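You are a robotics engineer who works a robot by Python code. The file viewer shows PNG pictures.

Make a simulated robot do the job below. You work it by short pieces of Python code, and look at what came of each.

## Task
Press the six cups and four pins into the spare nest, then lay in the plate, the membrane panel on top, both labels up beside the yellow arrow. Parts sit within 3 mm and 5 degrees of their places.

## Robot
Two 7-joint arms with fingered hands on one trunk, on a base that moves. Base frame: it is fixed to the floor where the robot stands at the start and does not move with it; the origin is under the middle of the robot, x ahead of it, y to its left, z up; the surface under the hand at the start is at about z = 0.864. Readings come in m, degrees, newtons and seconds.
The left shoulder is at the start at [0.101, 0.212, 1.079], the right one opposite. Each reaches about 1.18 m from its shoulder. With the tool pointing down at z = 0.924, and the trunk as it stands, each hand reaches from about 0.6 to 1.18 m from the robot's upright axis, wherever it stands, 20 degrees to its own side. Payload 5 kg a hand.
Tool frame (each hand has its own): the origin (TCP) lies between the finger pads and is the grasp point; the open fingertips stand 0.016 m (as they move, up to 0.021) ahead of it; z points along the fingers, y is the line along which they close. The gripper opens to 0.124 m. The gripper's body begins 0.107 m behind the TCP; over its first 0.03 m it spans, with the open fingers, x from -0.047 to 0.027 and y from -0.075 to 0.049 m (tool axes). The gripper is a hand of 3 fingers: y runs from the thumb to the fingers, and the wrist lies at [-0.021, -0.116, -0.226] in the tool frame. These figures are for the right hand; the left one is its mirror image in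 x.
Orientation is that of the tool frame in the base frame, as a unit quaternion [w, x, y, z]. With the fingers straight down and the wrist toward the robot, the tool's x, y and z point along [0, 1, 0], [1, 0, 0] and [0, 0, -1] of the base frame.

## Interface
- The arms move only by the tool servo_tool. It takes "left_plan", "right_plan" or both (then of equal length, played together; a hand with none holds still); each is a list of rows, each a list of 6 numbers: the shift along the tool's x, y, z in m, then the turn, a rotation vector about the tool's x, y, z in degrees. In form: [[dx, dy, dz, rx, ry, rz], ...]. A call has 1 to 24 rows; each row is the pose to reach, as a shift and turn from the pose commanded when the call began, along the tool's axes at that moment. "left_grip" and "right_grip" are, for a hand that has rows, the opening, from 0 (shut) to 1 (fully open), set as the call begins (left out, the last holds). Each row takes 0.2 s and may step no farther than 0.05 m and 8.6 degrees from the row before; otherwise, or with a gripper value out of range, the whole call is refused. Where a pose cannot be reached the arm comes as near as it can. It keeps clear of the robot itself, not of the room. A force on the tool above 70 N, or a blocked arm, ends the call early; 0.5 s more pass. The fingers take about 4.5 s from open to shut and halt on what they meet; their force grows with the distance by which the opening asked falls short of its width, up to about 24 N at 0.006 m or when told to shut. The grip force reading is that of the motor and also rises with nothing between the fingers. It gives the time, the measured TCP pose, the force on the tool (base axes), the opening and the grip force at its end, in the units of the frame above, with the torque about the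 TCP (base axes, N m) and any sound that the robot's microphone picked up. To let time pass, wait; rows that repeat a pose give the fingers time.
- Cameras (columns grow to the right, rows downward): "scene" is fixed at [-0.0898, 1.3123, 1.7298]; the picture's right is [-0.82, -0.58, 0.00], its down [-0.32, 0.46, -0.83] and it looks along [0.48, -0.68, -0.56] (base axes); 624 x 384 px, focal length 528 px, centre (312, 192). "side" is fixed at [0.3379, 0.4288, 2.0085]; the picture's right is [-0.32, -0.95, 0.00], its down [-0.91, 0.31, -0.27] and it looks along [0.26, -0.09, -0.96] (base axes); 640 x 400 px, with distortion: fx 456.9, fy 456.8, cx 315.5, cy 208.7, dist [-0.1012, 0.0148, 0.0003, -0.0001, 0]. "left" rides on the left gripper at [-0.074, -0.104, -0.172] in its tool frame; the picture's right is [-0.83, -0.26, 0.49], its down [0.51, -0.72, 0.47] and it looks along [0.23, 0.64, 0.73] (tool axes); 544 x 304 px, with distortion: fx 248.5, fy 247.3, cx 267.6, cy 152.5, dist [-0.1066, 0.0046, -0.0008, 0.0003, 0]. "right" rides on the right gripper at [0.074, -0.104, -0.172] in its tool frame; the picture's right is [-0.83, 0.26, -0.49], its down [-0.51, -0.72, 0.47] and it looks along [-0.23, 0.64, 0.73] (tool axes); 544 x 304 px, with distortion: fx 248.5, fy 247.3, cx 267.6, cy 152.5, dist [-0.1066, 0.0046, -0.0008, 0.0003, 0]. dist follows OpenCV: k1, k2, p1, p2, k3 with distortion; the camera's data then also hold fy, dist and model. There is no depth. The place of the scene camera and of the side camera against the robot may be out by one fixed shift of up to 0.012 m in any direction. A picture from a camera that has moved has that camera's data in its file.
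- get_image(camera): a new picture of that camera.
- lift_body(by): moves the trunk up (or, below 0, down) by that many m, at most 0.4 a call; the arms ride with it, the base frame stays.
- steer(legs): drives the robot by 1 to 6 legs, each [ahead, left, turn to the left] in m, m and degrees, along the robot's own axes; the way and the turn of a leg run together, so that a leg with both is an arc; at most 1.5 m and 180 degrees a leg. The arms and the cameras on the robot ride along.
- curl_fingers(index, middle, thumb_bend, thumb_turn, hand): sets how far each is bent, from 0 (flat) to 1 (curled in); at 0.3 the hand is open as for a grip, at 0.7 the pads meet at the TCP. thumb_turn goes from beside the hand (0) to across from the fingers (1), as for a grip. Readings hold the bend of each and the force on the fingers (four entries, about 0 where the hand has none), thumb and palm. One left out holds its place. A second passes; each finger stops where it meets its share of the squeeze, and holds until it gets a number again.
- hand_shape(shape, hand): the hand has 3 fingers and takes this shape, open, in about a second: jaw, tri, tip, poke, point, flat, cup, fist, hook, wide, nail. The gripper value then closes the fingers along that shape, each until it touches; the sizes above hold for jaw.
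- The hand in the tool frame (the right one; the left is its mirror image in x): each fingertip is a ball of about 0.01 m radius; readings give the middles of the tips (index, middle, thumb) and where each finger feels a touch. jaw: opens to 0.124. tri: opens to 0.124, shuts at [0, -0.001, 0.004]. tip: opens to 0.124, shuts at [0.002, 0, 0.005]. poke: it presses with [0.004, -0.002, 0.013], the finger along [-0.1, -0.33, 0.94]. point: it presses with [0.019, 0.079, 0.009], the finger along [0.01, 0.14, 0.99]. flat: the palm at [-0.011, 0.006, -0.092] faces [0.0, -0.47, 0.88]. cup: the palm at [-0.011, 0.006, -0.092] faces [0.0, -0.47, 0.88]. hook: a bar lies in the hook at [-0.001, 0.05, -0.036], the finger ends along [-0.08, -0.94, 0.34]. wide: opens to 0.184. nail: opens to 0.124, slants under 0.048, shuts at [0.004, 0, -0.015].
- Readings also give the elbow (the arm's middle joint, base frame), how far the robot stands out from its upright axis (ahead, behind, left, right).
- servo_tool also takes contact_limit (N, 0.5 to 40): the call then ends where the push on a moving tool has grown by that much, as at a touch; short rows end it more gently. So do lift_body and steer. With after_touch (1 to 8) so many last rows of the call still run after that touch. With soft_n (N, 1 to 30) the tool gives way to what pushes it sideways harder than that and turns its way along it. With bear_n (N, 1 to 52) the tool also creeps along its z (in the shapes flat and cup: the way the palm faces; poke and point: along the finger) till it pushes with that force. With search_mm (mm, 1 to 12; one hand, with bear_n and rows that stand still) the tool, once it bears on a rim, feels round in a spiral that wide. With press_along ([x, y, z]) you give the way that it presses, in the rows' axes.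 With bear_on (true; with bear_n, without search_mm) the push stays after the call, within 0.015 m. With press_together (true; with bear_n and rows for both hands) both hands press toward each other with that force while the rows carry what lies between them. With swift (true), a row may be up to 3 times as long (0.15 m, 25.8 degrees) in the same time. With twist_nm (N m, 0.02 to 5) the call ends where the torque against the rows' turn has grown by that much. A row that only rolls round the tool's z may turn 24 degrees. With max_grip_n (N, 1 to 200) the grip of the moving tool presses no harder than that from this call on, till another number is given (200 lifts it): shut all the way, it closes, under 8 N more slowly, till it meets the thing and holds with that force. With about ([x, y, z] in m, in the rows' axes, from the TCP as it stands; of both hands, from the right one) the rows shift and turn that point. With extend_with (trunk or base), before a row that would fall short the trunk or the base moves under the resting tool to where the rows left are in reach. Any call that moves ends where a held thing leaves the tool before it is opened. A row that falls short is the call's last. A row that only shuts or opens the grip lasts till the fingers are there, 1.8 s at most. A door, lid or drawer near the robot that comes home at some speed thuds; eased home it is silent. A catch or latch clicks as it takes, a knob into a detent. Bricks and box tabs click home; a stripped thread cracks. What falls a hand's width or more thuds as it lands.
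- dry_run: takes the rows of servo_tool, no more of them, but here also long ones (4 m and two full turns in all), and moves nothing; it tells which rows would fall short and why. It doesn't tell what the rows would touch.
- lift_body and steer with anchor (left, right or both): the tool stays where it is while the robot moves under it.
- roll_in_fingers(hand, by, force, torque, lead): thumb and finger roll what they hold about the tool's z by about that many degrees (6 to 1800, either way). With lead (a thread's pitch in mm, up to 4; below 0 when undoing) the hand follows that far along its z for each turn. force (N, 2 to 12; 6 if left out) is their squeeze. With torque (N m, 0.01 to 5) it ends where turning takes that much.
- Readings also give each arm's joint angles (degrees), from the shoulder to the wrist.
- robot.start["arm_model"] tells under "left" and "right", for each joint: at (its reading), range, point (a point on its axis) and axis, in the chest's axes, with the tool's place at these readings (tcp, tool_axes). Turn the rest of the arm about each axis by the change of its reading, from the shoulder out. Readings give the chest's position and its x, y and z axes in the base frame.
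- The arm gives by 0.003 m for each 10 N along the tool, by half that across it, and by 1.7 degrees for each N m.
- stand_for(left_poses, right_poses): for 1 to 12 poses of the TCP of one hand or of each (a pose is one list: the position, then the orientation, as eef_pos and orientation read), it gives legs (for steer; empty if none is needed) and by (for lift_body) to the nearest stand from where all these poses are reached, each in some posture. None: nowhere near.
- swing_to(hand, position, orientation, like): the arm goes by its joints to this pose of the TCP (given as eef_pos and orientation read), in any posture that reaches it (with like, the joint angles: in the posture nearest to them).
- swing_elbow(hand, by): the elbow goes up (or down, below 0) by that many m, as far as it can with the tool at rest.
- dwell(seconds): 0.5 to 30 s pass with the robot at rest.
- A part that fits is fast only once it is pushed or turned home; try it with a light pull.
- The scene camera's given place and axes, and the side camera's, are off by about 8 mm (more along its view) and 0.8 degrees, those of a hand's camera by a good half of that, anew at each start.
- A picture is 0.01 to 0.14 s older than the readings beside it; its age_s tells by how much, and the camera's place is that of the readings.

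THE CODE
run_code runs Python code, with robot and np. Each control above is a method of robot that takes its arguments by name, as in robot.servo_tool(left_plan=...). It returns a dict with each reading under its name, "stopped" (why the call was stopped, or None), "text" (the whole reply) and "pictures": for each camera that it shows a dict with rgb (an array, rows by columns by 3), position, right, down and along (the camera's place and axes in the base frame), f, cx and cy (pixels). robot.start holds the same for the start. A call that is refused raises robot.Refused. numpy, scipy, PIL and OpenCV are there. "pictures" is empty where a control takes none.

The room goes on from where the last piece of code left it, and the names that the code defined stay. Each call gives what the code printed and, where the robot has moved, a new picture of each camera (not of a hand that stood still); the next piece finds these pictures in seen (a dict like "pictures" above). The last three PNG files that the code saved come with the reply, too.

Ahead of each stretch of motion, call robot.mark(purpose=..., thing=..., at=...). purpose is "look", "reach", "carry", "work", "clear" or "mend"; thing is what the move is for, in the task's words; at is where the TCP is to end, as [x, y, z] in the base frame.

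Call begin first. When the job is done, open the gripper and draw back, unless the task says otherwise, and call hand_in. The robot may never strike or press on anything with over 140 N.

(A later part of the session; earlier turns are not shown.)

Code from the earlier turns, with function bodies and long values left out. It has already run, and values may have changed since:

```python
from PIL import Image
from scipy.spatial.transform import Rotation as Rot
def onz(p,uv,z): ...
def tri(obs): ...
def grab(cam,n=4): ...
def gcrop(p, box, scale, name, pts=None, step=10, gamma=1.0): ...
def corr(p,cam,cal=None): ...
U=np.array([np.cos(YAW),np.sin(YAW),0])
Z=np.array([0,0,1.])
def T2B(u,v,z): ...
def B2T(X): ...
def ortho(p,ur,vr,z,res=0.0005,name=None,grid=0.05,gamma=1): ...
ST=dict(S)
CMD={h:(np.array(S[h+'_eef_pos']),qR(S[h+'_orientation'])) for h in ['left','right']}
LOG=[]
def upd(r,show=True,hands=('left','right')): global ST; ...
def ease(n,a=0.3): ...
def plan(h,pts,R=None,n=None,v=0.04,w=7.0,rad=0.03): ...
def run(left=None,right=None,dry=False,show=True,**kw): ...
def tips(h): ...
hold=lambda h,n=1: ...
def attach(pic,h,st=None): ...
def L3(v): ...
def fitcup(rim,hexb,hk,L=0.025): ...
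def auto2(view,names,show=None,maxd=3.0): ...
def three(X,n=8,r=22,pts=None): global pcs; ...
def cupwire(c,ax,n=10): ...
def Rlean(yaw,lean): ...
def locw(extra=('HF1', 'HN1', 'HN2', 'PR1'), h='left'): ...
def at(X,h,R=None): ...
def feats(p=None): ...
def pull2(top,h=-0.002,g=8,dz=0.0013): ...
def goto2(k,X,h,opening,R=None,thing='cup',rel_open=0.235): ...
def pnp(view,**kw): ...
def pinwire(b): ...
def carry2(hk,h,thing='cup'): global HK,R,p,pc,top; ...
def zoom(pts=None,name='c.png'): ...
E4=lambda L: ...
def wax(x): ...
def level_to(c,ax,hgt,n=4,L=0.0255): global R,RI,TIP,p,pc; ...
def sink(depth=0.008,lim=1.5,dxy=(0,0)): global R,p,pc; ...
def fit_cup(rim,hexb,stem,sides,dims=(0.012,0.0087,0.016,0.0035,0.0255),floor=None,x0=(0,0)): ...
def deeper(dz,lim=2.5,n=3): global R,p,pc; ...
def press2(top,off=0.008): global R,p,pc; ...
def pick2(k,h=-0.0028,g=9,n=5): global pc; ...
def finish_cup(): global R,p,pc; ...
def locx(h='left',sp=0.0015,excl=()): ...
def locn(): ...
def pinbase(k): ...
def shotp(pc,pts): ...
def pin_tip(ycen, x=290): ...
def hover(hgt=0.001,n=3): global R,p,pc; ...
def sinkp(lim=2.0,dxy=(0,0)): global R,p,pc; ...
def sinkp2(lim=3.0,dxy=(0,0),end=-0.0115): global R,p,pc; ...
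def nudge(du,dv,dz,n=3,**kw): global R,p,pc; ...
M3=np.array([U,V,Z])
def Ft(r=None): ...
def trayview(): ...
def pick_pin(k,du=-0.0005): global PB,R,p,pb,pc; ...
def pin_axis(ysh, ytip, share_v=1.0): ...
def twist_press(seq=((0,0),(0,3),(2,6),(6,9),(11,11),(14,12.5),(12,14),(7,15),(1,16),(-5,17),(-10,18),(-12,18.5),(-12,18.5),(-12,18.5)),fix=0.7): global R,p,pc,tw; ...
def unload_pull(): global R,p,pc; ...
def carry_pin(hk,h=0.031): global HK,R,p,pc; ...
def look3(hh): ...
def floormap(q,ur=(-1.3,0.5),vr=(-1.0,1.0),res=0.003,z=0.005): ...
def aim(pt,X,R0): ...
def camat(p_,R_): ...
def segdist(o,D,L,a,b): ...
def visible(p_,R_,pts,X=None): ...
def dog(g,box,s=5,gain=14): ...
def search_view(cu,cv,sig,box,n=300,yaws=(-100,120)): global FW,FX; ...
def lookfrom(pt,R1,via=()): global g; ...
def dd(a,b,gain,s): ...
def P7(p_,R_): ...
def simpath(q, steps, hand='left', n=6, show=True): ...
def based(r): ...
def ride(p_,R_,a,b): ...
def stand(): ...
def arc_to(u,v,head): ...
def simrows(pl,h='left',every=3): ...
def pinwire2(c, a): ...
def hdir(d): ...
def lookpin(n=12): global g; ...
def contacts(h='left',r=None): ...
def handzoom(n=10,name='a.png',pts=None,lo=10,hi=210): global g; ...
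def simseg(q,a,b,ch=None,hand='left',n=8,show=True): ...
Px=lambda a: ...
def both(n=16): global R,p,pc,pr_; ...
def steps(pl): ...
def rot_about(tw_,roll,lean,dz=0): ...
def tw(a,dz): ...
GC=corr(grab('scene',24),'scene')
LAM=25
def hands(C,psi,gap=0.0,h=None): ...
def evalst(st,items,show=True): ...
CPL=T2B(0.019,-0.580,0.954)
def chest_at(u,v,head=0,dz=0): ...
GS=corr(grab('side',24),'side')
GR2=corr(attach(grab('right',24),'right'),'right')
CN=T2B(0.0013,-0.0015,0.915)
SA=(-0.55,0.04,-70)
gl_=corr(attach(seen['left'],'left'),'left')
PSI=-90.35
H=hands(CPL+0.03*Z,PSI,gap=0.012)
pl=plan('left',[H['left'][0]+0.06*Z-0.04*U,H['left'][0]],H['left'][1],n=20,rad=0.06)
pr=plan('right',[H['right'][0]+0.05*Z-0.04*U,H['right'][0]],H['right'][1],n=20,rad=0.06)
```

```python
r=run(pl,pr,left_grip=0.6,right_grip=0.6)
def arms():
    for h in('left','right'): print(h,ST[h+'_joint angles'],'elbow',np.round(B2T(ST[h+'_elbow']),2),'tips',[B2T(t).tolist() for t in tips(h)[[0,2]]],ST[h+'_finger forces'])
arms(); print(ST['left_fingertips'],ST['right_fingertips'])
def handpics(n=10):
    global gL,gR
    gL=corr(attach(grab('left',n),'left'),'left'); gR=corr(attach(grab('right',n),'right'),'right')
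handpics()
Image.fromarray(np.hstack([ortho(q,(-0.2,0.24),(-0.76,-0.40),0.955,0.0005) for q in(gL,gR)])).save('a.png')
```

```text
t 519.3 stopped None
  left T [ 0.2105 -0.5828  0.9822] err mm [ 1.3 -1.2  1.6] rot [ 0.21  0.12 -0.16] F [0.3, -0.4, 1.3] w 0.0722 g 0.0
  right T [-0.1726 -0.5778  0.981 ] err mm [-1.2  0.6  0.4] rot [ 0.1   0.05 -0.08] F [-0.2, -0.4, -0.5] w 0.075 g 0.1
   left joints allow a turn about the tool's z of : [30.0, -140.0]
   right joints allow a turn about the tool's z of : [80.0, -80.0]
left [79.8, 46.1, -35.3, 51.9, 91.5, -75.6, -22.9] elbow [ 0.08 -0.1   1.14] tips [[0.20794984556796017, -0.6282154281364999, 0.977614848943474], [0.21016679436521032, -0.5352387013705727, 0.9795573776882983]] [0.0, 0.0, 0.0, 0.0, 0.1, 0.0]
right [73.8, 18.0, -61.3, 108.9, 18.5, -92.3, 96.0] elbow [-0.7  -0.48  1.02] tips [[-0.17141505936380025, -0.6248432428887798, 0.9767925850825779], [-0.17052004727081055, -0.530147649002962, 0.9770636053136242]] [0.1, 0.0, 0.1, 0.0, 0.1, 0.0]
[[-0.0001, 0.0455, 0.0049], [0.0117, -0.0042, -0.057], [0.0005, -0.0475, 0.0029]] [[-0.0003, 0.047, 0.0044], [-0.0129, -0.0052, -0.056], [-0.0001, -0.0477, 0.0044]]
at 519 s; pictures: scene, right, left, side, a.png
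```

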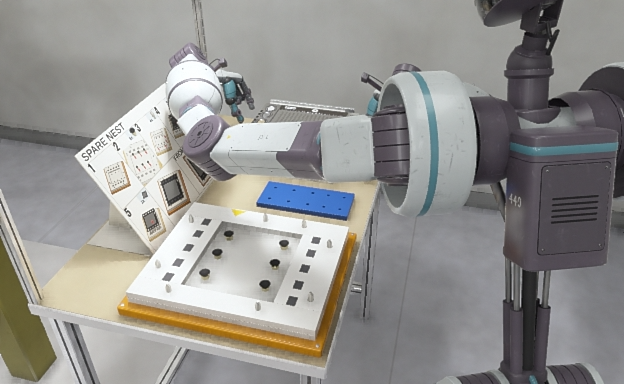

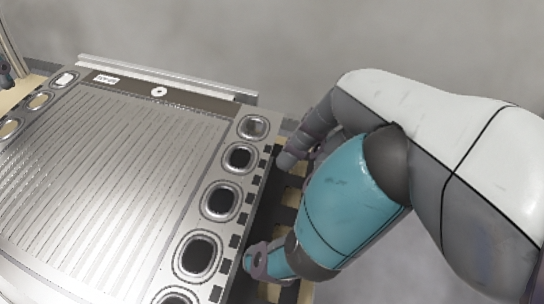

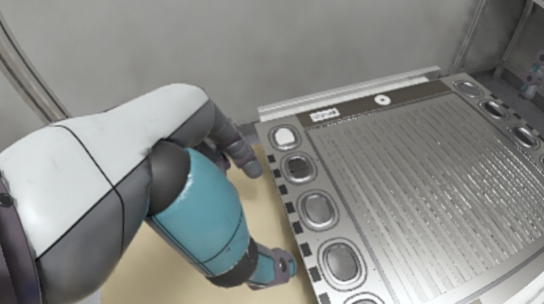

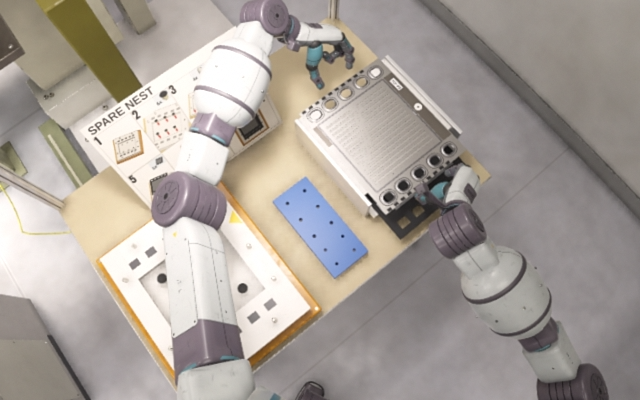

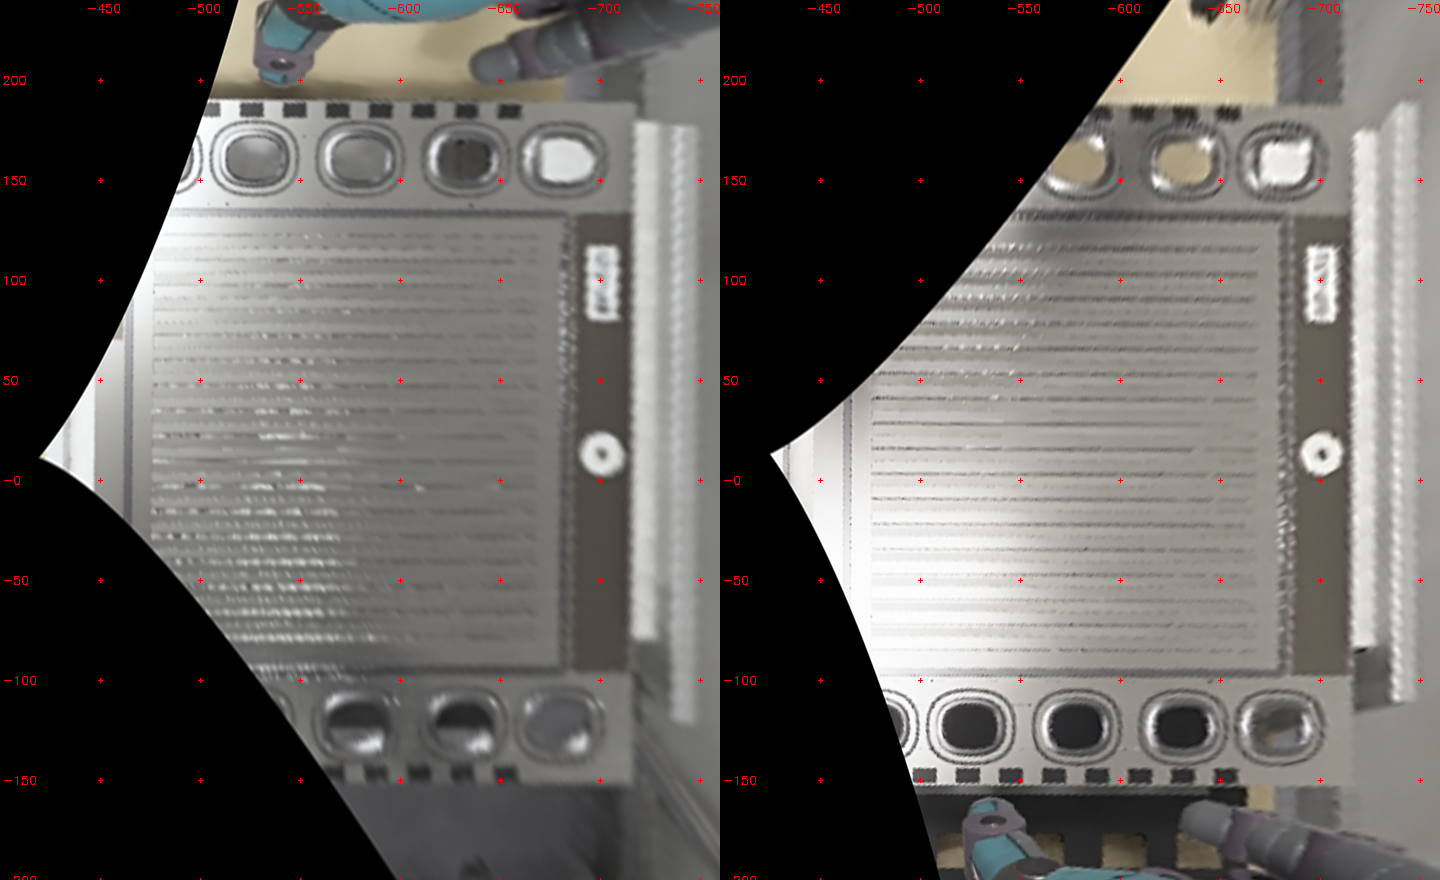

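```python
CPL=T2B(0.019,-0.581,0.954)
def FT(r=None):
    r=r or LOG[-1]; return {h:np.round(M3@np.array(r.get(h+'_mean force',r[h+'_force'])),1).tolist() for h in('left','right')}
def arms():
    for h in('left','right'):
        print(h,ST[h+'_joint angles'],'elbow',np.round(B2T(ST[h+'_elbow']),2),'tips',[np.round(B2T(t),4).tolist() for t in tips(h)[[0,2]]],ST[h+'_finger forces'])
        if h+'_touch' in LOG[-1]: contacts(h)
    print(FT())
H1=hands(CPL,PSI,gap=0.010); H2=hands(CPL,PSI,gap=0.001)
pl=plan('left',[H1['left'][0],H2['left'][0]],H2['left'][1],n=7,rad=0.006); pr=plan('right',[H1['right'][0],H2['right'][0]],H2['right'][1],n=7,rad=0.006)
r=run(pl,pr); arms(); handpics()
def fingers(name='a.png'):
    Image.fromarray(np.hstack([gcrop(gL,(215,130,335,300),6,None,None,step=20),gcrop(gR,(210,130,330,300),6,None,None,step=20)])).save(name)
fingers()
```

```text
t 521.1 stopped None
  left T [ 0.2007 -0.5826  0.9512] err mm [2.  0.2 0.6] rot [ 0.25  0.01 -0.04] F [-0.2, 0.1, 0.4] w 0.0721 g 0.1
  right T [-0.1607 -0.5784  0.9501] err mm [-0.5  1.4 -0.5] rot [-0.01  0.03 -0.11] F [-0.3, 0.3, -0.2] w 0.0749 g 0.0
   left_touch : [None, None, [-0.0098, -0.0483, 0.0035]]
   right_touch : [None, None, [0.0109, -0.0485, 0.0021]]
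   left joints allow a turn about the tool's z of : [30.0, -140.0]
   right joints allow a turn about the tool's z of : [80.0, -80.0]
left [77.0, 45.6, -34.9, 52.7, 91.2, -73.5, -23.4] elbow [ 0.08 -0.09  1.12] tips [[0.1982, -0.6281, 0.9466], [0.2002, -0.5351, 0.9486]] [0.0, 0.0, 0.0, 0.0, 0.4, 0.0]
2 tip [ 0.2002 -0.5351  0.9486] touch [ 0.1906 -0.5343  0.9524] dist 10.3 dir [-0.93  0.08  0.37]
right [72.3, 17.2, -62.9, 106.3, 16.5, -89.3, 96.6] elbow [-0.7  -0.47  1.01] tips [[-0.1595, -0.6254, 0.946], [-0.1586, -0.5307, 0.9461]] [0.2, 0.0, 0.1, 0.0, 0.6, 0.0]
2 tip [-0.1586 -0.5307  0.9461] touch [-0.1496 -0.53    0.9528] dist 11.3 dir [0.8  0.06 0.6 ]
{'left': [-0.2, 0.2, 0.4], 'right': [-0.2, 0.4, -0.2]}
at 521 s; pictures: scene, right, left, side, a.png
```

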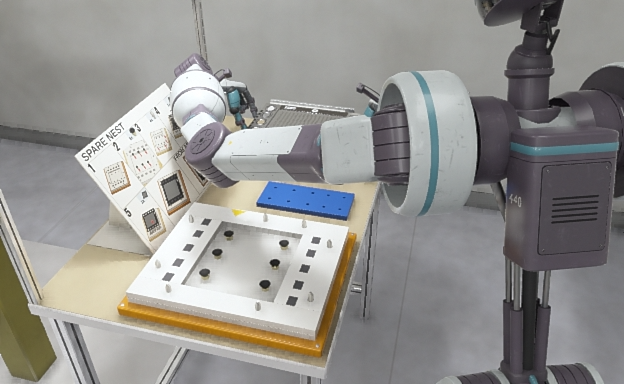

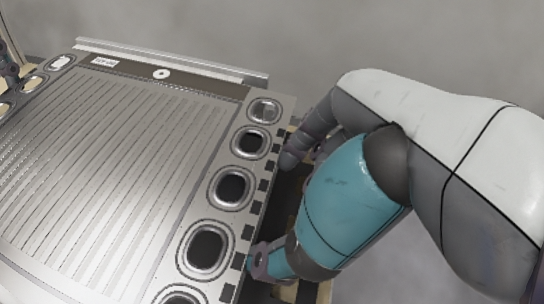

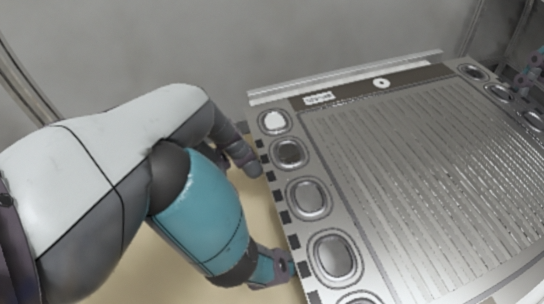

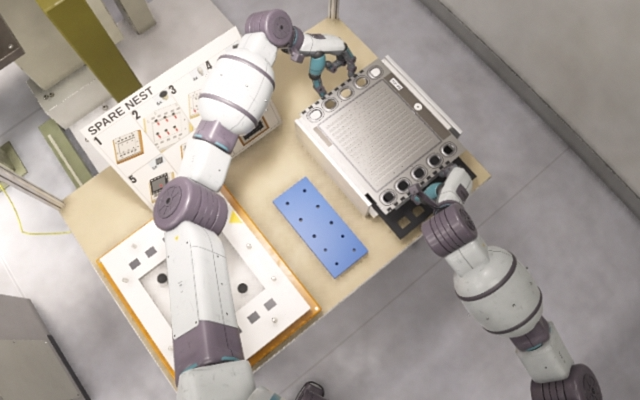

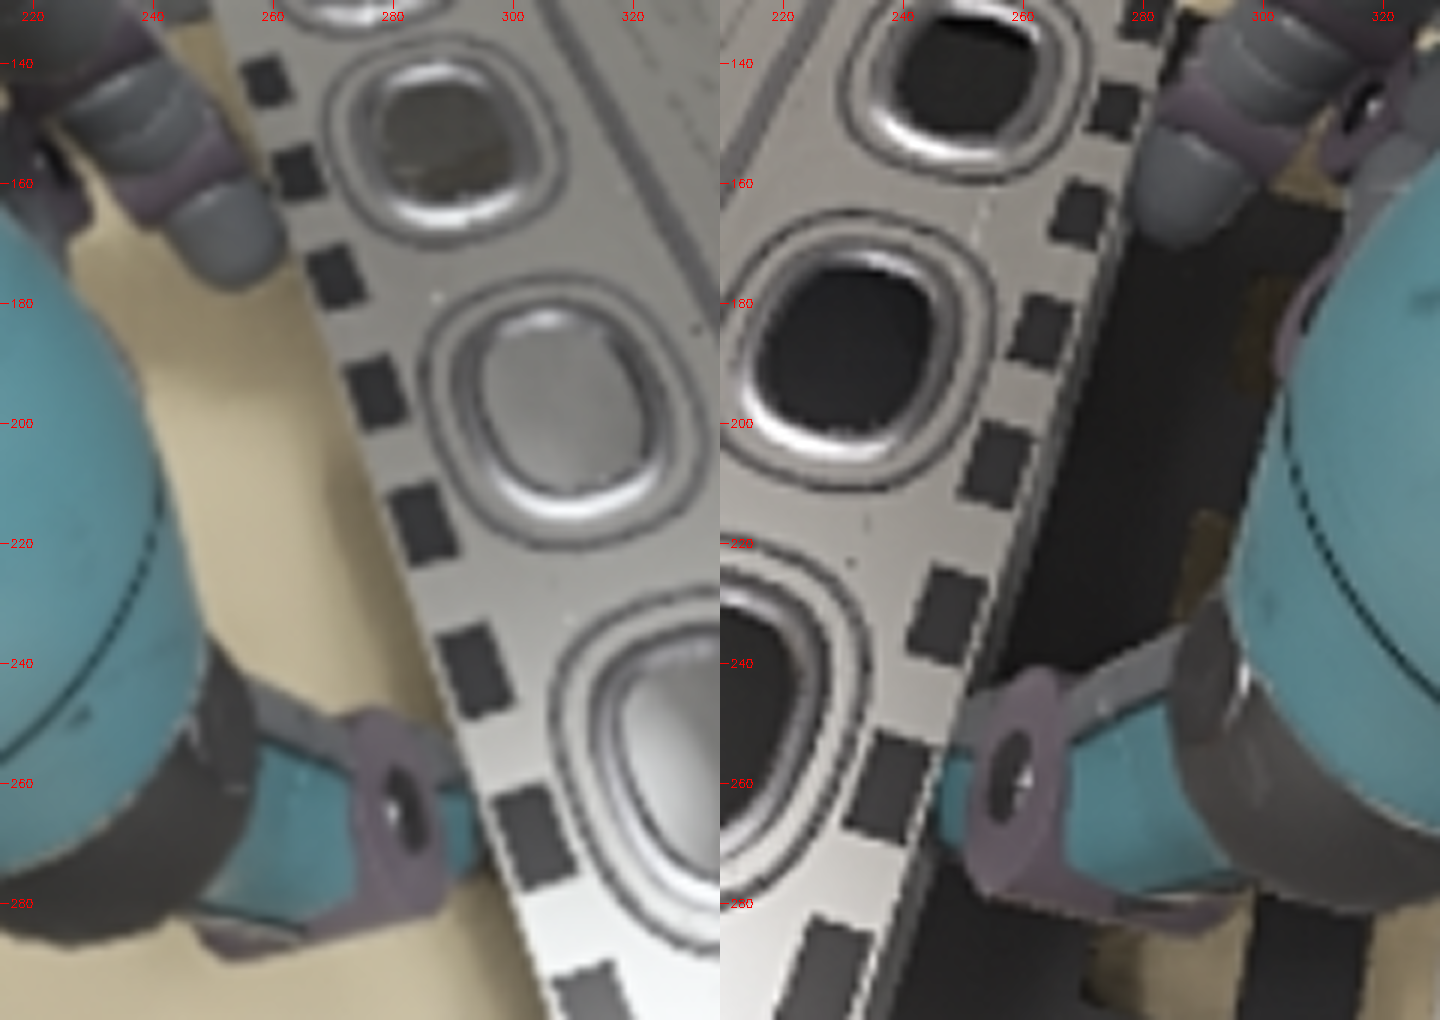

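```python
HH=0.009; DD=0.0068
def hands(C,psi,gap=0.0,h=None):
    # C: middle of the sheet's underside
    h=HH if h is None else h; out={}
    for hd,s in(('left',1),('right',-1)):
        R_=Rlean(psi-s*1.1,s*LAM); out[hd]=(np.array(C)+s*(0.17+DD+gap)*hdir(psi+90)-h*Z-R_@np.array([0,0,0.004]),R_)
    return out
CPL=T2B(0.020,-0.581,0.9525); H2=hands(CPL,PSI,gap=0.0)
r=run(plan('left',[H2['left'][0]-0.0005*Z],H2['left'][1],n=2),plan('right',[H2['right'][0]],H2['right'][1],n=2)); arms()
r=run(hold('left',5),hold('right',5),press_together=True,bear_n=10); arms(); print(r['text'][:400]); print(ST['left_fingertips'],ST['right_fingertips']); handpics(); fingers()
```

```text
t 522.0 stopped None
  left T [ 0.1986 -0.5835  0.9486] err mm [ 0.6 -1.2  2. ] rot [ 0.33 -0.    0.33] F [-0.3, 0.2, 0.4] w 0.0722 g 0.1
  right T [-0.1585 -0.58    0.9457] err mm [-0.  -0.1 -1.4] rot [-0.04  0.09 -0.01] F [-1.2, -0.3, -0.9] w 0.0741 g 0.1
   left_touch : [[-0.0091, 0.0494, 0.0001], None, None]
   right_touch : [[0.0093, 0.0486, -0.0012], None, None]
   left joints allow a turn about the tool's z of : [30.0, -140.0]
   right joints allow a turn about the tool's z of : [80.0, -80.0]
left [77.1, 45.2, -34.8, 52.0, 91.4, -73.9, -24.6] elbow [ 0.08 -0.09  1.12] tips [[0.196, -0.6305, 0.9439], [0.1988, -0.536, 0.946]] [0.5, 0.0, 0.1, 0.0, 0.1, 0.1]
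0 tip [ 0.196  -0.6305  0.9439] touch [ 0.1894 -0.6328  0.9521] dist 10.8 dir [-0.61 -0.21  0.76]
right [72.2, 17.4, -63.0, 105.9, 16.8, -88.1, 95.8] elbow [-0.7  -0.47  1.01] tips [[-0.1564, -0.627, 0.9416], [-0.1574, -0.5323, 0.9417]] [0.7, 0.0, 0.1, 0.0, 0.3, 0.0]
0 tip [-0.1564 -0.627   0.9416] touch [-0.15   -0.6285  0.9507] dist 11.2 dir [ 0.57 -0.14  0.81]
{'left': [-0.2, 0.3, 0.4], 'right': [-1.2, 0.1, -0.9]}
t 523.5 stopped None
  left T [ 0.1971 -0.5825  0.9485] err mm [-1.2 -0.8  1.9] rot [ 0.18 -0.14  0.6 ] F [8.1, 2.7, 1.1] w 0.0767 g 7.4
  right T [-0.1547 -0.5802  0.9457] err mm [ 3.7  1.1 -1.4] rot [ 0.03  0.12 -0.36] F [-8.3, -2.0, 0.5] w 0.0765 g 2.5
   left_mean force : [5.7, 1.88, -0.26]
   left_touch : [[-0.0076, 0.0504, -0.0023], None, [-0.0082, -0.0494, -0.0011]]
   right_mean force : [-5.83, -2.23, -0.25]
   right_touch : [[0.0068, 0.0512, -0.0042], None, [0.0083, -0.0493, -0.0025]]
   left joints allow a turn about the tool's z of : [30.0, -140.0]
   right joints allow a turn about the tool's z of : [80.0, -80.0]
left [76.6, 45.6, -34.7, 53.2, 91.2, -73.4, -23.6] elbow [ 0.08 -0.09  1.12] tips [[0.195, -0.6307, 0.9432], [0.1971, -0.5344, 0.9451]] [6.0, 0.1, 0.0, 0.1, 2.6, 0.0]
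0 tip [ 0.195  -0.6307  0.9432] touch [ 0.1904 -0.6328  0.9537] dist 11.7 dir [-0.4  -0.18  0.9 ]
2 tip [ 0.1971 -0.5344  0.9451] touch [ 0.1908 -0.533   0.953 ] dist 10.2 dir [-0.61  0.13  0.78]
right [72.2, 16.8, -62.9, 105.2, 16.5, -88.3, 95.9] elbow [-0.69 -0.47  1.01] tips [[-0.1532, -0.628, 0.9409], [-0.1548, -0.5327, 0.9411]] [5.7, 0.0, 0.0, 0.1, 2.9, 0.0]
0 tip [-0.1532 -0.628   0.9409] touch [-0.1499 -0.6314  0.9523] dist 12.4 dir [ 0.27 -0.27  0.92]
2 tip [-0.1548 -0.5327  0.9411] touch [-0.1485 -0.5308  0.9515] dist 12.3 dir [0.51 0.15 0.85]
{'left': [6.0, -0.2, -0.3], 'right': [-6.2, -0.1, -0.2]}
time_s: 523.5
left_eef_pos: [0.9254, 0.1674, 0.9485]
left_orientation: [0.035, 0.963, 0.164, -0.212]
left_force: [8.1, 2.7, 1.1]
left_mean force: [5.7, 1.88, -0.26]
left_wrist_torque: [-0.03, 0.01, 0.16]
left_grip_width: 0.0767
left_grasp_force: 7.4
left_shape: tip
left_bend: [0.45, 0.93, 0.46, 1.0]
left_finger forces: [6.0, 0.1, 0.0, 0.1, 2.6, 0.0]
left_fingertips: [[0.001, 0.0482, 0.0053], [0.01
[[0.001, 0.0482, 0.0053], [0.0117, -0.0042, -0.057], [0.0008, -0.0481, 0.0035]] [[-0.001, 0.0478, 0.0048], [-0.0129, -0.0052, -0.056], [-0.0018, -0.0475, 0.0043]]
at 523 s; pictures: scene, right, left, side, a.png
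```

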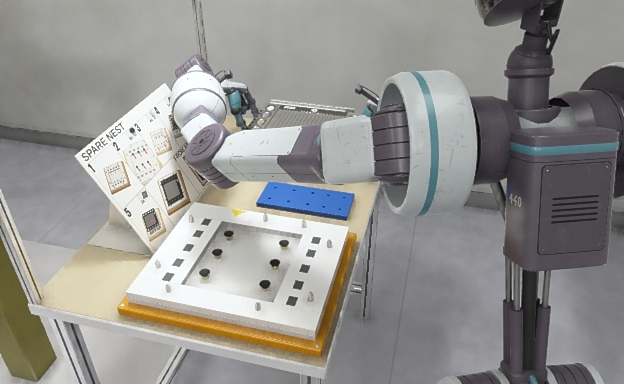

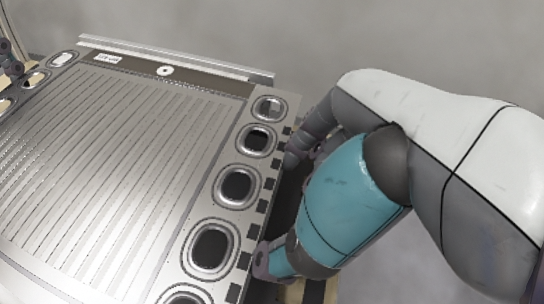

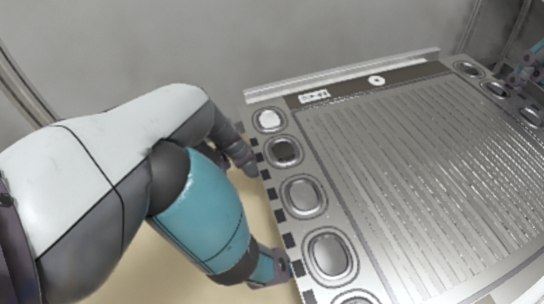

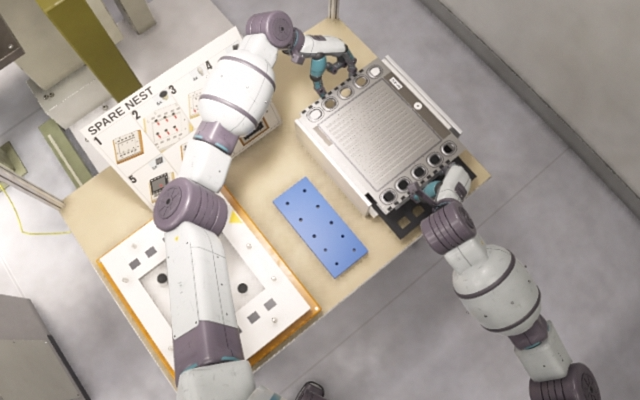

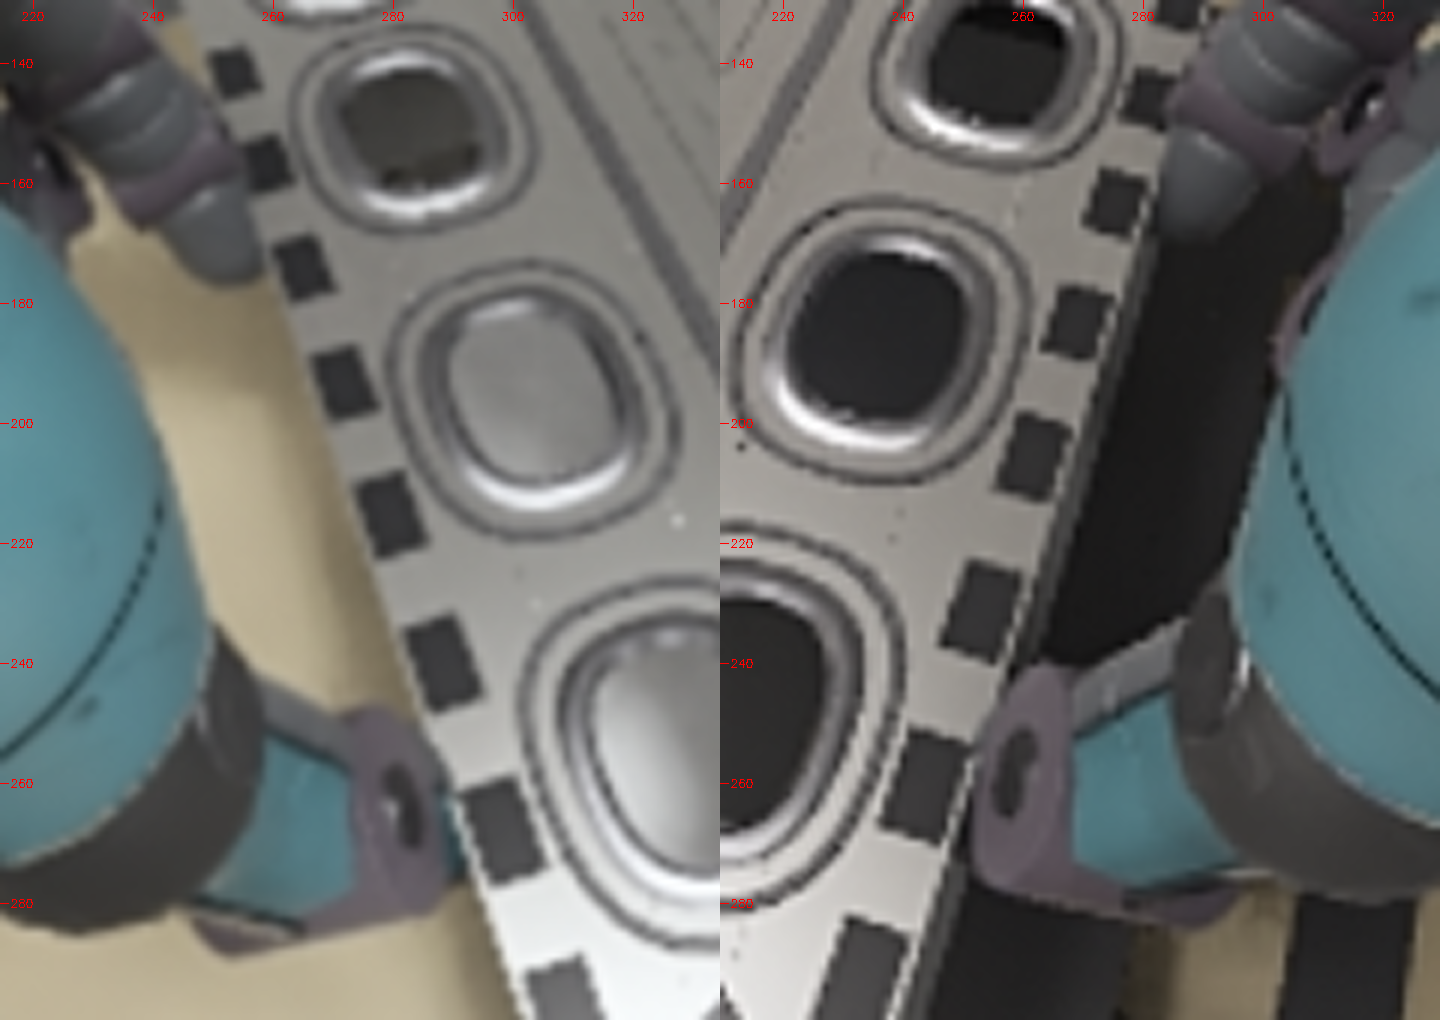

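```python
def both_move(pts,n,dyaw=(0,0),rad=0.02,**kw):
    P={}
    for h,dy in zip(('left','right'),dyaw):
        p0,R0=CMD[h]; P[h]=plan(h,[p0+np.array(d) for d in pts],Rot.from_euler('z',dy,degrees=True).as_matrix()@R0,n=n,rad=rad)
    return P['left'],P['right']
robot.mark(purpose='carry',thing='plate',at=L3(hands(CN+0.024*Z,-90)['left'][0]))
r=run(*both_move([0.008*Z],4,(1.1,-1.1)),press_together=True,bear_n=10); arms(); print(r['left_touch'],r['right_touch']); handpics(); fingers()
```

```text
t 524.8 stopped None
  left T [ 0.1938 -0.5829  0.9568] err mm [-2.9 -1.5  0.3] rot [ 0.1   0.07 -0.05] F [6.4, 2.2, -0.7] w 0.0684 g 0.7
  right T [-0.1531 -0.581   0.9539] err mm [ 1.7 -0.2  0.2] rot [-0.12 -0.11  0.12] F [-6.5, -2.3, -0.7] w 0.0698 g 1.1
   left_touch : [[-0.0071, 0.0489, -0.0058], None, [-0.0097, -0.0505, -0.0107]]
   right_touch : [[0.007, 0.0495, -0.0047], None, [0.0091, -0.0488, -0.0103]]
   left joints allow a turn about the tool's z of : [30.0, -140.0]
   right joints allow a turn about the tool's z of : [80.0, -80.0]
left [76.2, 46.2, -34.5, 55.1, 90.9, -72.9, -21.3] elbow [ 0.08 -0.09  1.12] tips [[0.1933, -0.6271, 0.9523], [0.1928, -0.5372, 0.9532]] [4.7, 0.1, 0.1, 0.0, 1.5, 0.0]
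0 tip [ 0.1933 -0.6271  0.9523] touch [ 0.19   -0.6319  0.9648] dist 13.8 dir [-0.24 -0.34  0.91]
2 tip [ 0.1928 -0.5372  0.9532] touch [ 0.1894 -0.5325  0.9708] dist 18.5 dir [-0.19  0.25  0.95]
right [72.6, 16.2, -62.6, 105.4, 16.3, -89.7, 96.4] elbow [-0.69 -0.47  1.01] tips [[-0.1531, -0.6259, 0.9486], [-0.1518, -0.5349, 0.9492]] [5.0, 0.0, 0.1, 0.0, 1.2, 0.1]
0 tip [-0.1531 -0.6259  0.9486] touch [-0.1493 -0.6305  0.9612] dist 14.0 dir [ 0.27 -0.33  0.9 ]
2 tip [-0.1518 -0.5349  0.9492] touch [-0.1487 -0.5322  0.967 ] dist 18.2 dir [0.17 0.15 0.97]
{'left': [6.8, -0.1, -0.7], 'right': [-6.9, 0.1, -0.7]}
[[-0.0071, 0.0489, -0.0058], None, [-0.0097, -0.0505, -0.0107]] [[0.007, 0.0495, -0.0047], None, [0.0091, -0.0488, -0.0103]]
at 525 s; pictures: scene, right, left, side, a.png
```

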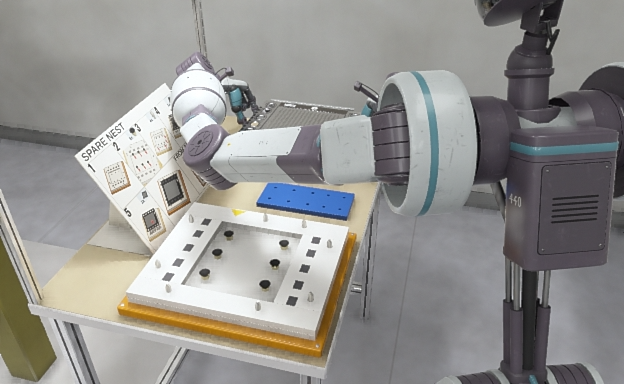

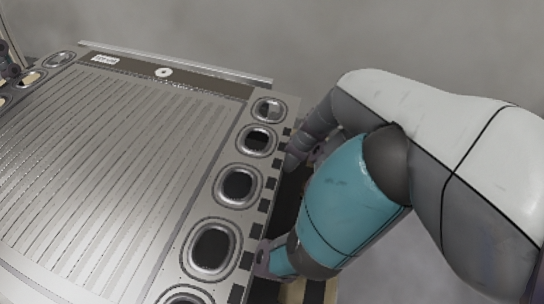

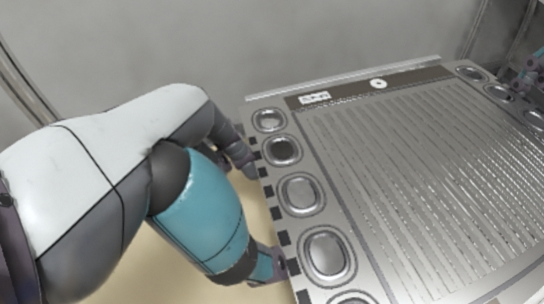

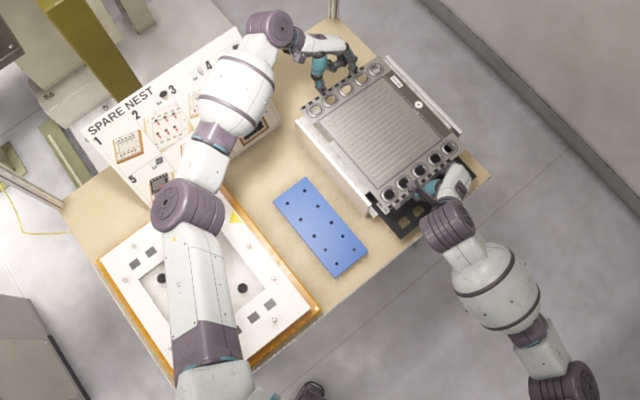

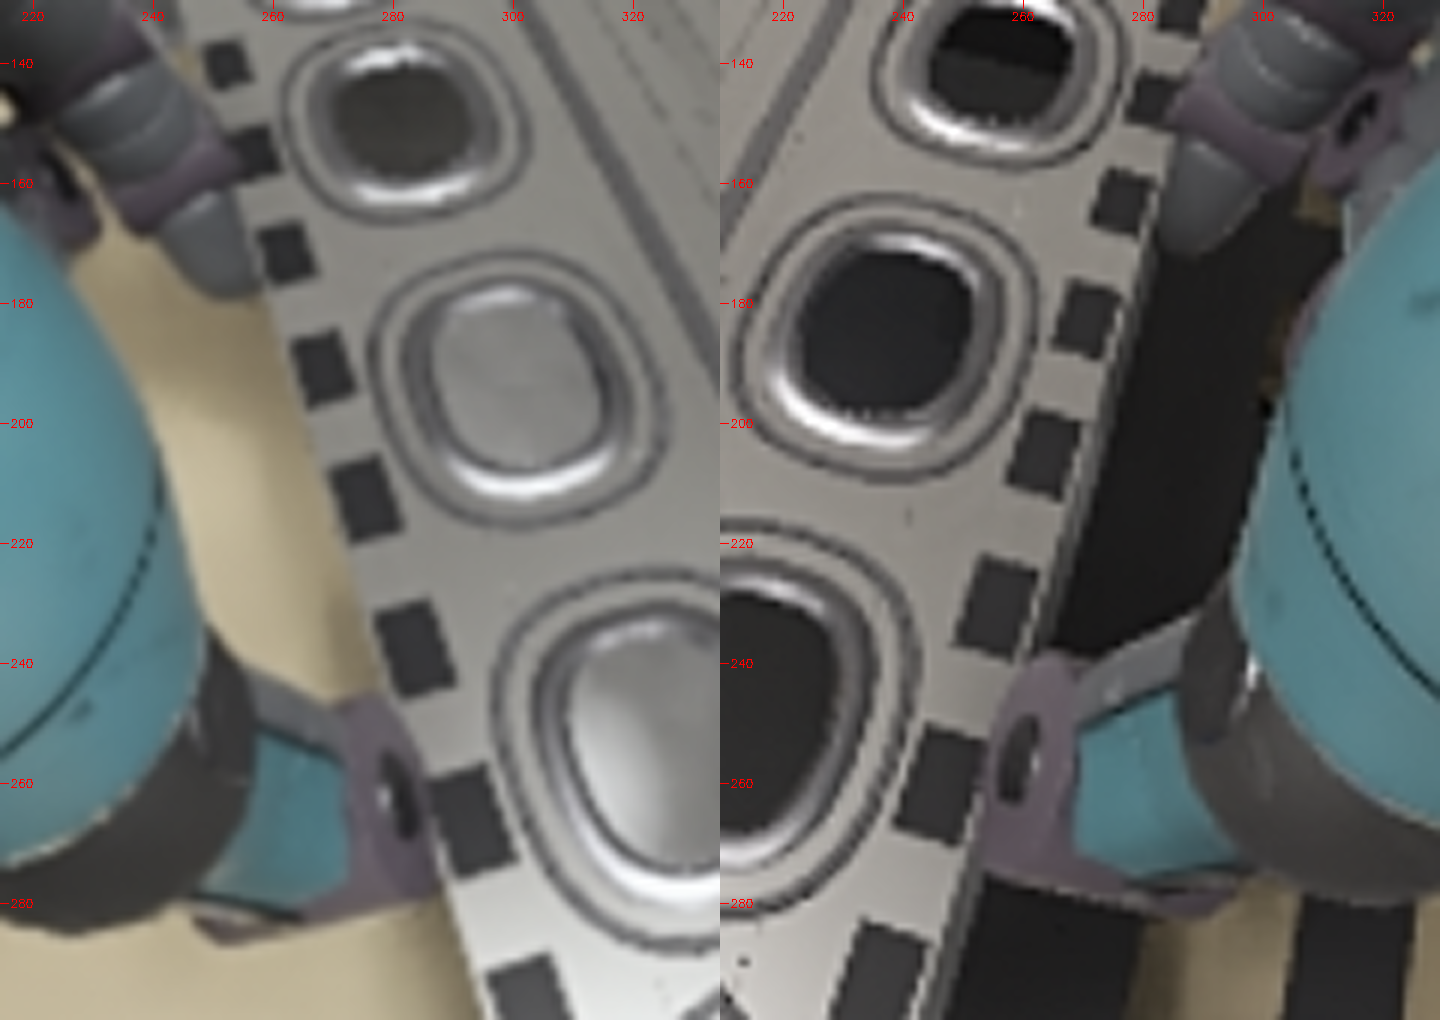

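```python
def adj(d=np.zeros(3),idx=0.0,thb=0.0,n=3):
    # shift both hands by d; move each index / thumb outward by idx / thb
    P={}; out=CMD['left'][0]-CMD['right'][0]; out[2]=0; out/=np.linalg.norm(out)
    for h,s in(('left',1),('right',-1)):
        p0,R0=CMD[h]; a=-s*(thb-idx)/0.098
        P[h]=plan(h,[p0+d+s*out*(idx+thb)/2],Rot.from_euler('z',a).as_matrix()@R0,n=n)
    return P['left'],P['right']
r=run(*adj(0.002*Z,0.0005,0.0026,4)); arms(); print(r['left_touch'],r['right_touch']); handpics(); fingers()
```

```text
t 526.0 stopped None
  left T [ 0.195  -0.5839  0.9584] err mm [-0.1 -1.  -0.4] rot [-0.39  0.14  0.12] F [4.2, 1.6, -1.2] w 0.0735 g 0.6
  right T [-0.1552 -0.5804  0.956 ] err mm [-0.6  0.3  0.1] rot [ 0.12  0.23 -0.36] F [-4.6, -1.7, -1.2] w 0.0723 g 0.3
   left_touch : [[-0.0073, 0.0506, -0.0063], None, [-0.0097, -0.05, -0.0087]]
   right_touch : [[0.0061, 0.0498, -0.0051], None, None]
   left joints allow a turn about the tool's z of : [30.0, -140.0]
   right joints allow a turn about the tool's z of : [80.0, -80.0]
left [76.9, 45.7, -34.4, 53.8, 91.3, -73.9, -22.9] elbow [ 0.08 -0.09  1.12] tips [[0.1925, -0.6299, 0.953], [0.1943, -0.5367, 0.9549]] [4.7, 0.0, 0.0, 0.1, 0.7, 0.1]
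0 tip [ 0.1925 -0.6299  0.953 ] touch [ 0.1902 -0.6344  0.9673] dist 15.1 dir [-0.15 -0.29  0.94]
2 tip [ 0.1943 -0.5367  0.9549] touch [ 0.1907 -0.5338  0.9703] dist 16.1 dir [-0.23  0.18  0.96]
right [72.7, 16.5, -62.4, 105.6, 16.9, -89.3, 95.7] elbow [-0.69 -0.47  1.01] tips [[-0.1544, -0.6267, 0.9519], [-0.1551, -0.5328, 0.9519]] [5.0, 0.0, 0.0, 0.1, 0.3, 0.0]
0 tip [-0.1544 -0.6267  0.9519] touch [-0.1515 -0.6302  0.9631] dist 12.1 dir [ 0.24 -0.29  0.93]
{'left': [4.5, 0.1, -1.2], 'right': [-4.9, -0.0, -1.2]}
[[-0.0073, 0.0506, -0.0063], None, [-0.0097, -0.05, -0.0087]] [[0.0061, 0.0498, -0.0051], None, None]
at 526 s; pictures: scene, left, side, a.png
```

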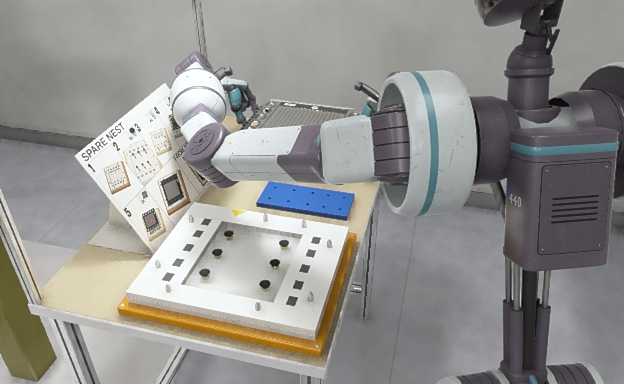

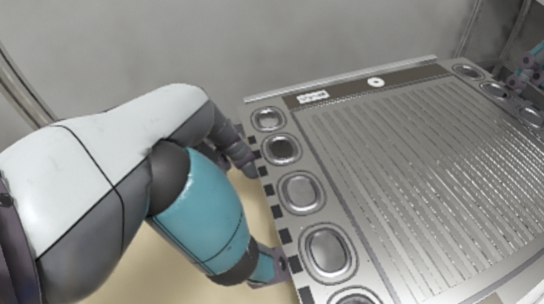

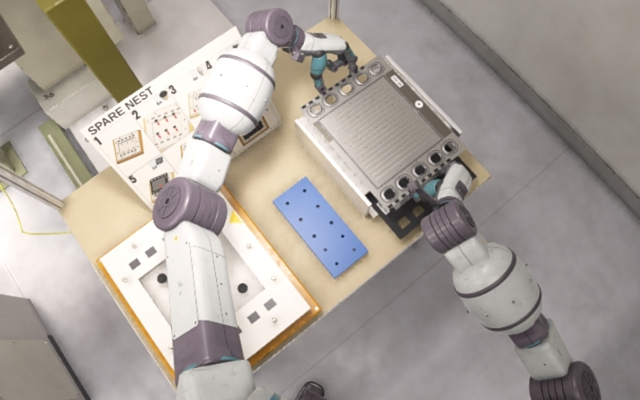

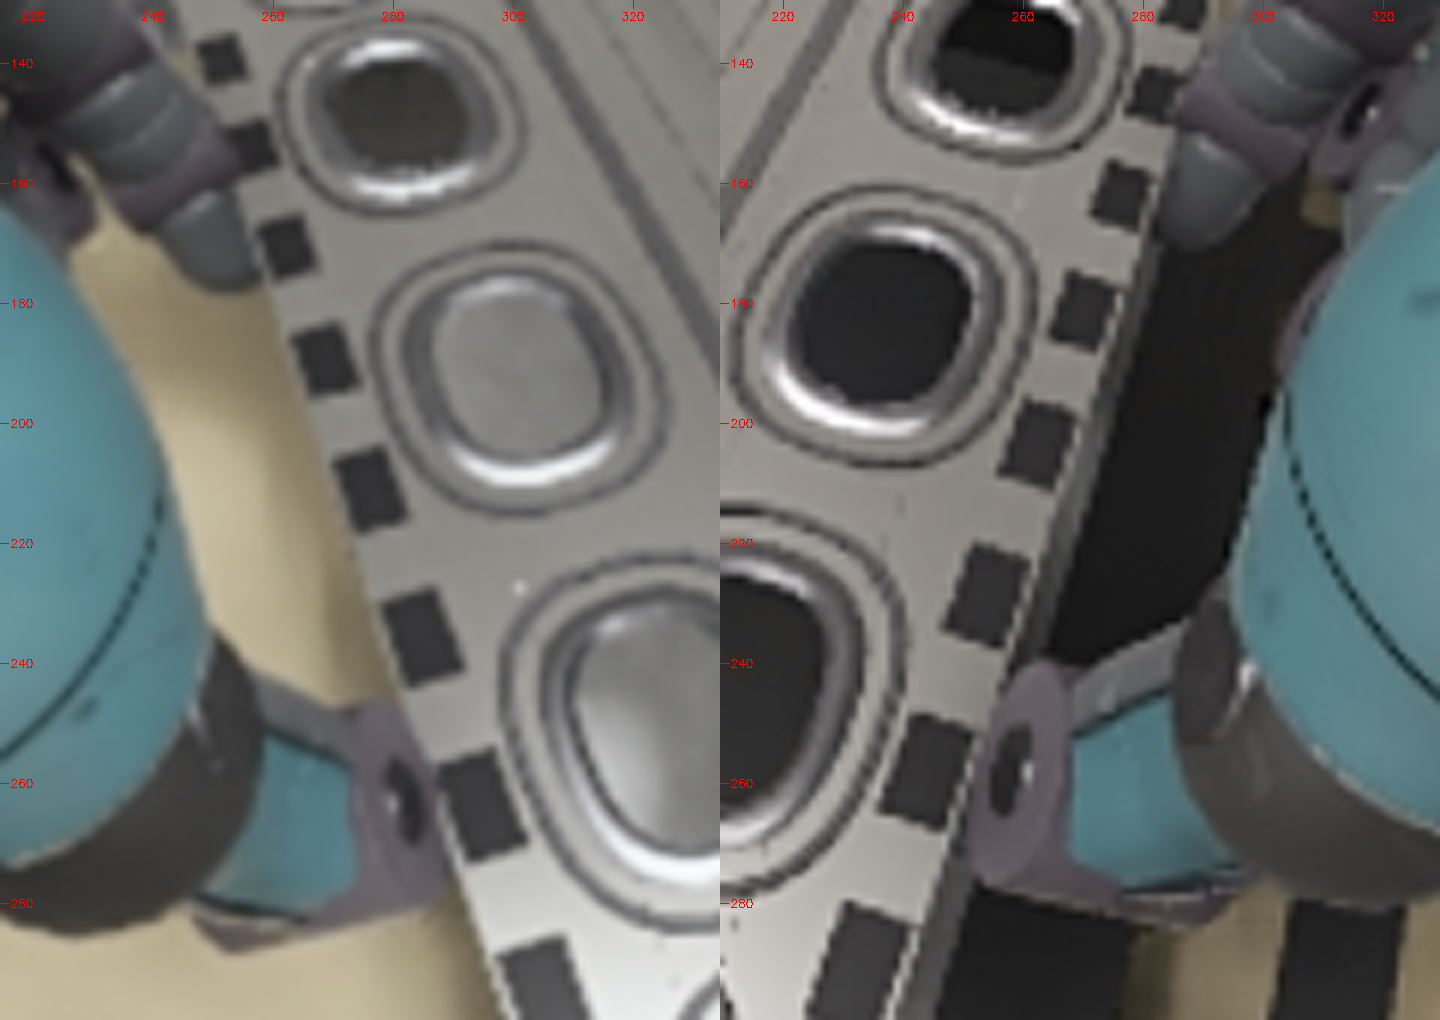

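```python
pl,pr=adj(0.052*Z,0.0,-0.0004,7); pr=[(a+0.003*Z*s,b) for (a,b),s in zip(pr,ease(7))]
r=run(pl,pr); arms(); print(r.get('left_touch'),r.get('right_touch')); handpics(); fingers()
```

```text
t 527.9 stopped None
  left T [ 0.1965 -0.583   1.0108] err mm [1.2 0.3 0. ] rot [-0.25  0.02 -0.15] F [5.0, 1.8, -0.2] w 0.0736 g 0.8
  right T [-0.1535 -0.5806  1.0095] err mm [ 0.8  0.7 -1.4] rot [ 0.12  0.23 -0.12] F [-5.2, -1.8, -1.3] w 0.0721 g 0.9
   left_touch : [[-0.0071, 0.0492, -0.0065], None, [-0.0097, -0.0504, -0.0089]]
   right_touch : [[0.0079, 0.0501, -0.0055], None, [0.0101, -0.05, -0.0078]]
   left joints allow a turn about the tool's z of : [30.0, -140.0]
   right joints allow a turn about the tool's z of : [80.0, -260.0]
left [79.8, 46.7, -34.0, 55.9, 90.5, -76.9, -19.7] elbow [ 0.09 -0.09  1.14] tips [[0.1939, -0.6291, 1.0053], [0.1959, -0.5358, 1.0074]] [4.4, 0.0, 0.1, 0.1, 0.9, 0.0]
0 tip [ 0.1939 -0.6291  1.0053] touch [ 0.192  -0.6322  1.0197] dist 14.8 dir [-0.13 -0.21  0.97]
2 tip [ 0.1959 -0.5358  1.0074] touch [ 0.1922 -0.5326  1.023 ] dist 16.3 dir [-0.22  0.2   0.95]
right [76.2, 15.6, -60.1, 107.2, 20.2, -94.0, 94.6] elbow [-0.68 -0.48  1.03] tips [[-0.1528, -0.6269, 1.0054], [-0.1535, -0.533, 1.0054]] [5.0, 0.0, 0.0, 0.1, 0.4, 0.1]
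0 tip [-0.1528 -0.6269  1.0054] touch [-0.1484 -0.6307  1.0177] dist 13.6 dir [ 0.32 -0.28  0.91]
2 tip [-0.1535 -0.533   1.0054] touch [-0.1479 -0.5306  1.0209] dist 16.6 dir [0.34 0.14 0.93]
{'left': [5.3, -0.0, -0.2], 'right': [-5.5, 0.1, -1.3]}
[[-0.0071, 0.0492, -0.0065], None, [-0.0097, -0.0504, -0.0089]] [[0.0079, 0.0501, -0.0055], None, [0.0101, -0.05, -0.0078]]
at 528 s; pictures: scene, right, left, side, a.png
```

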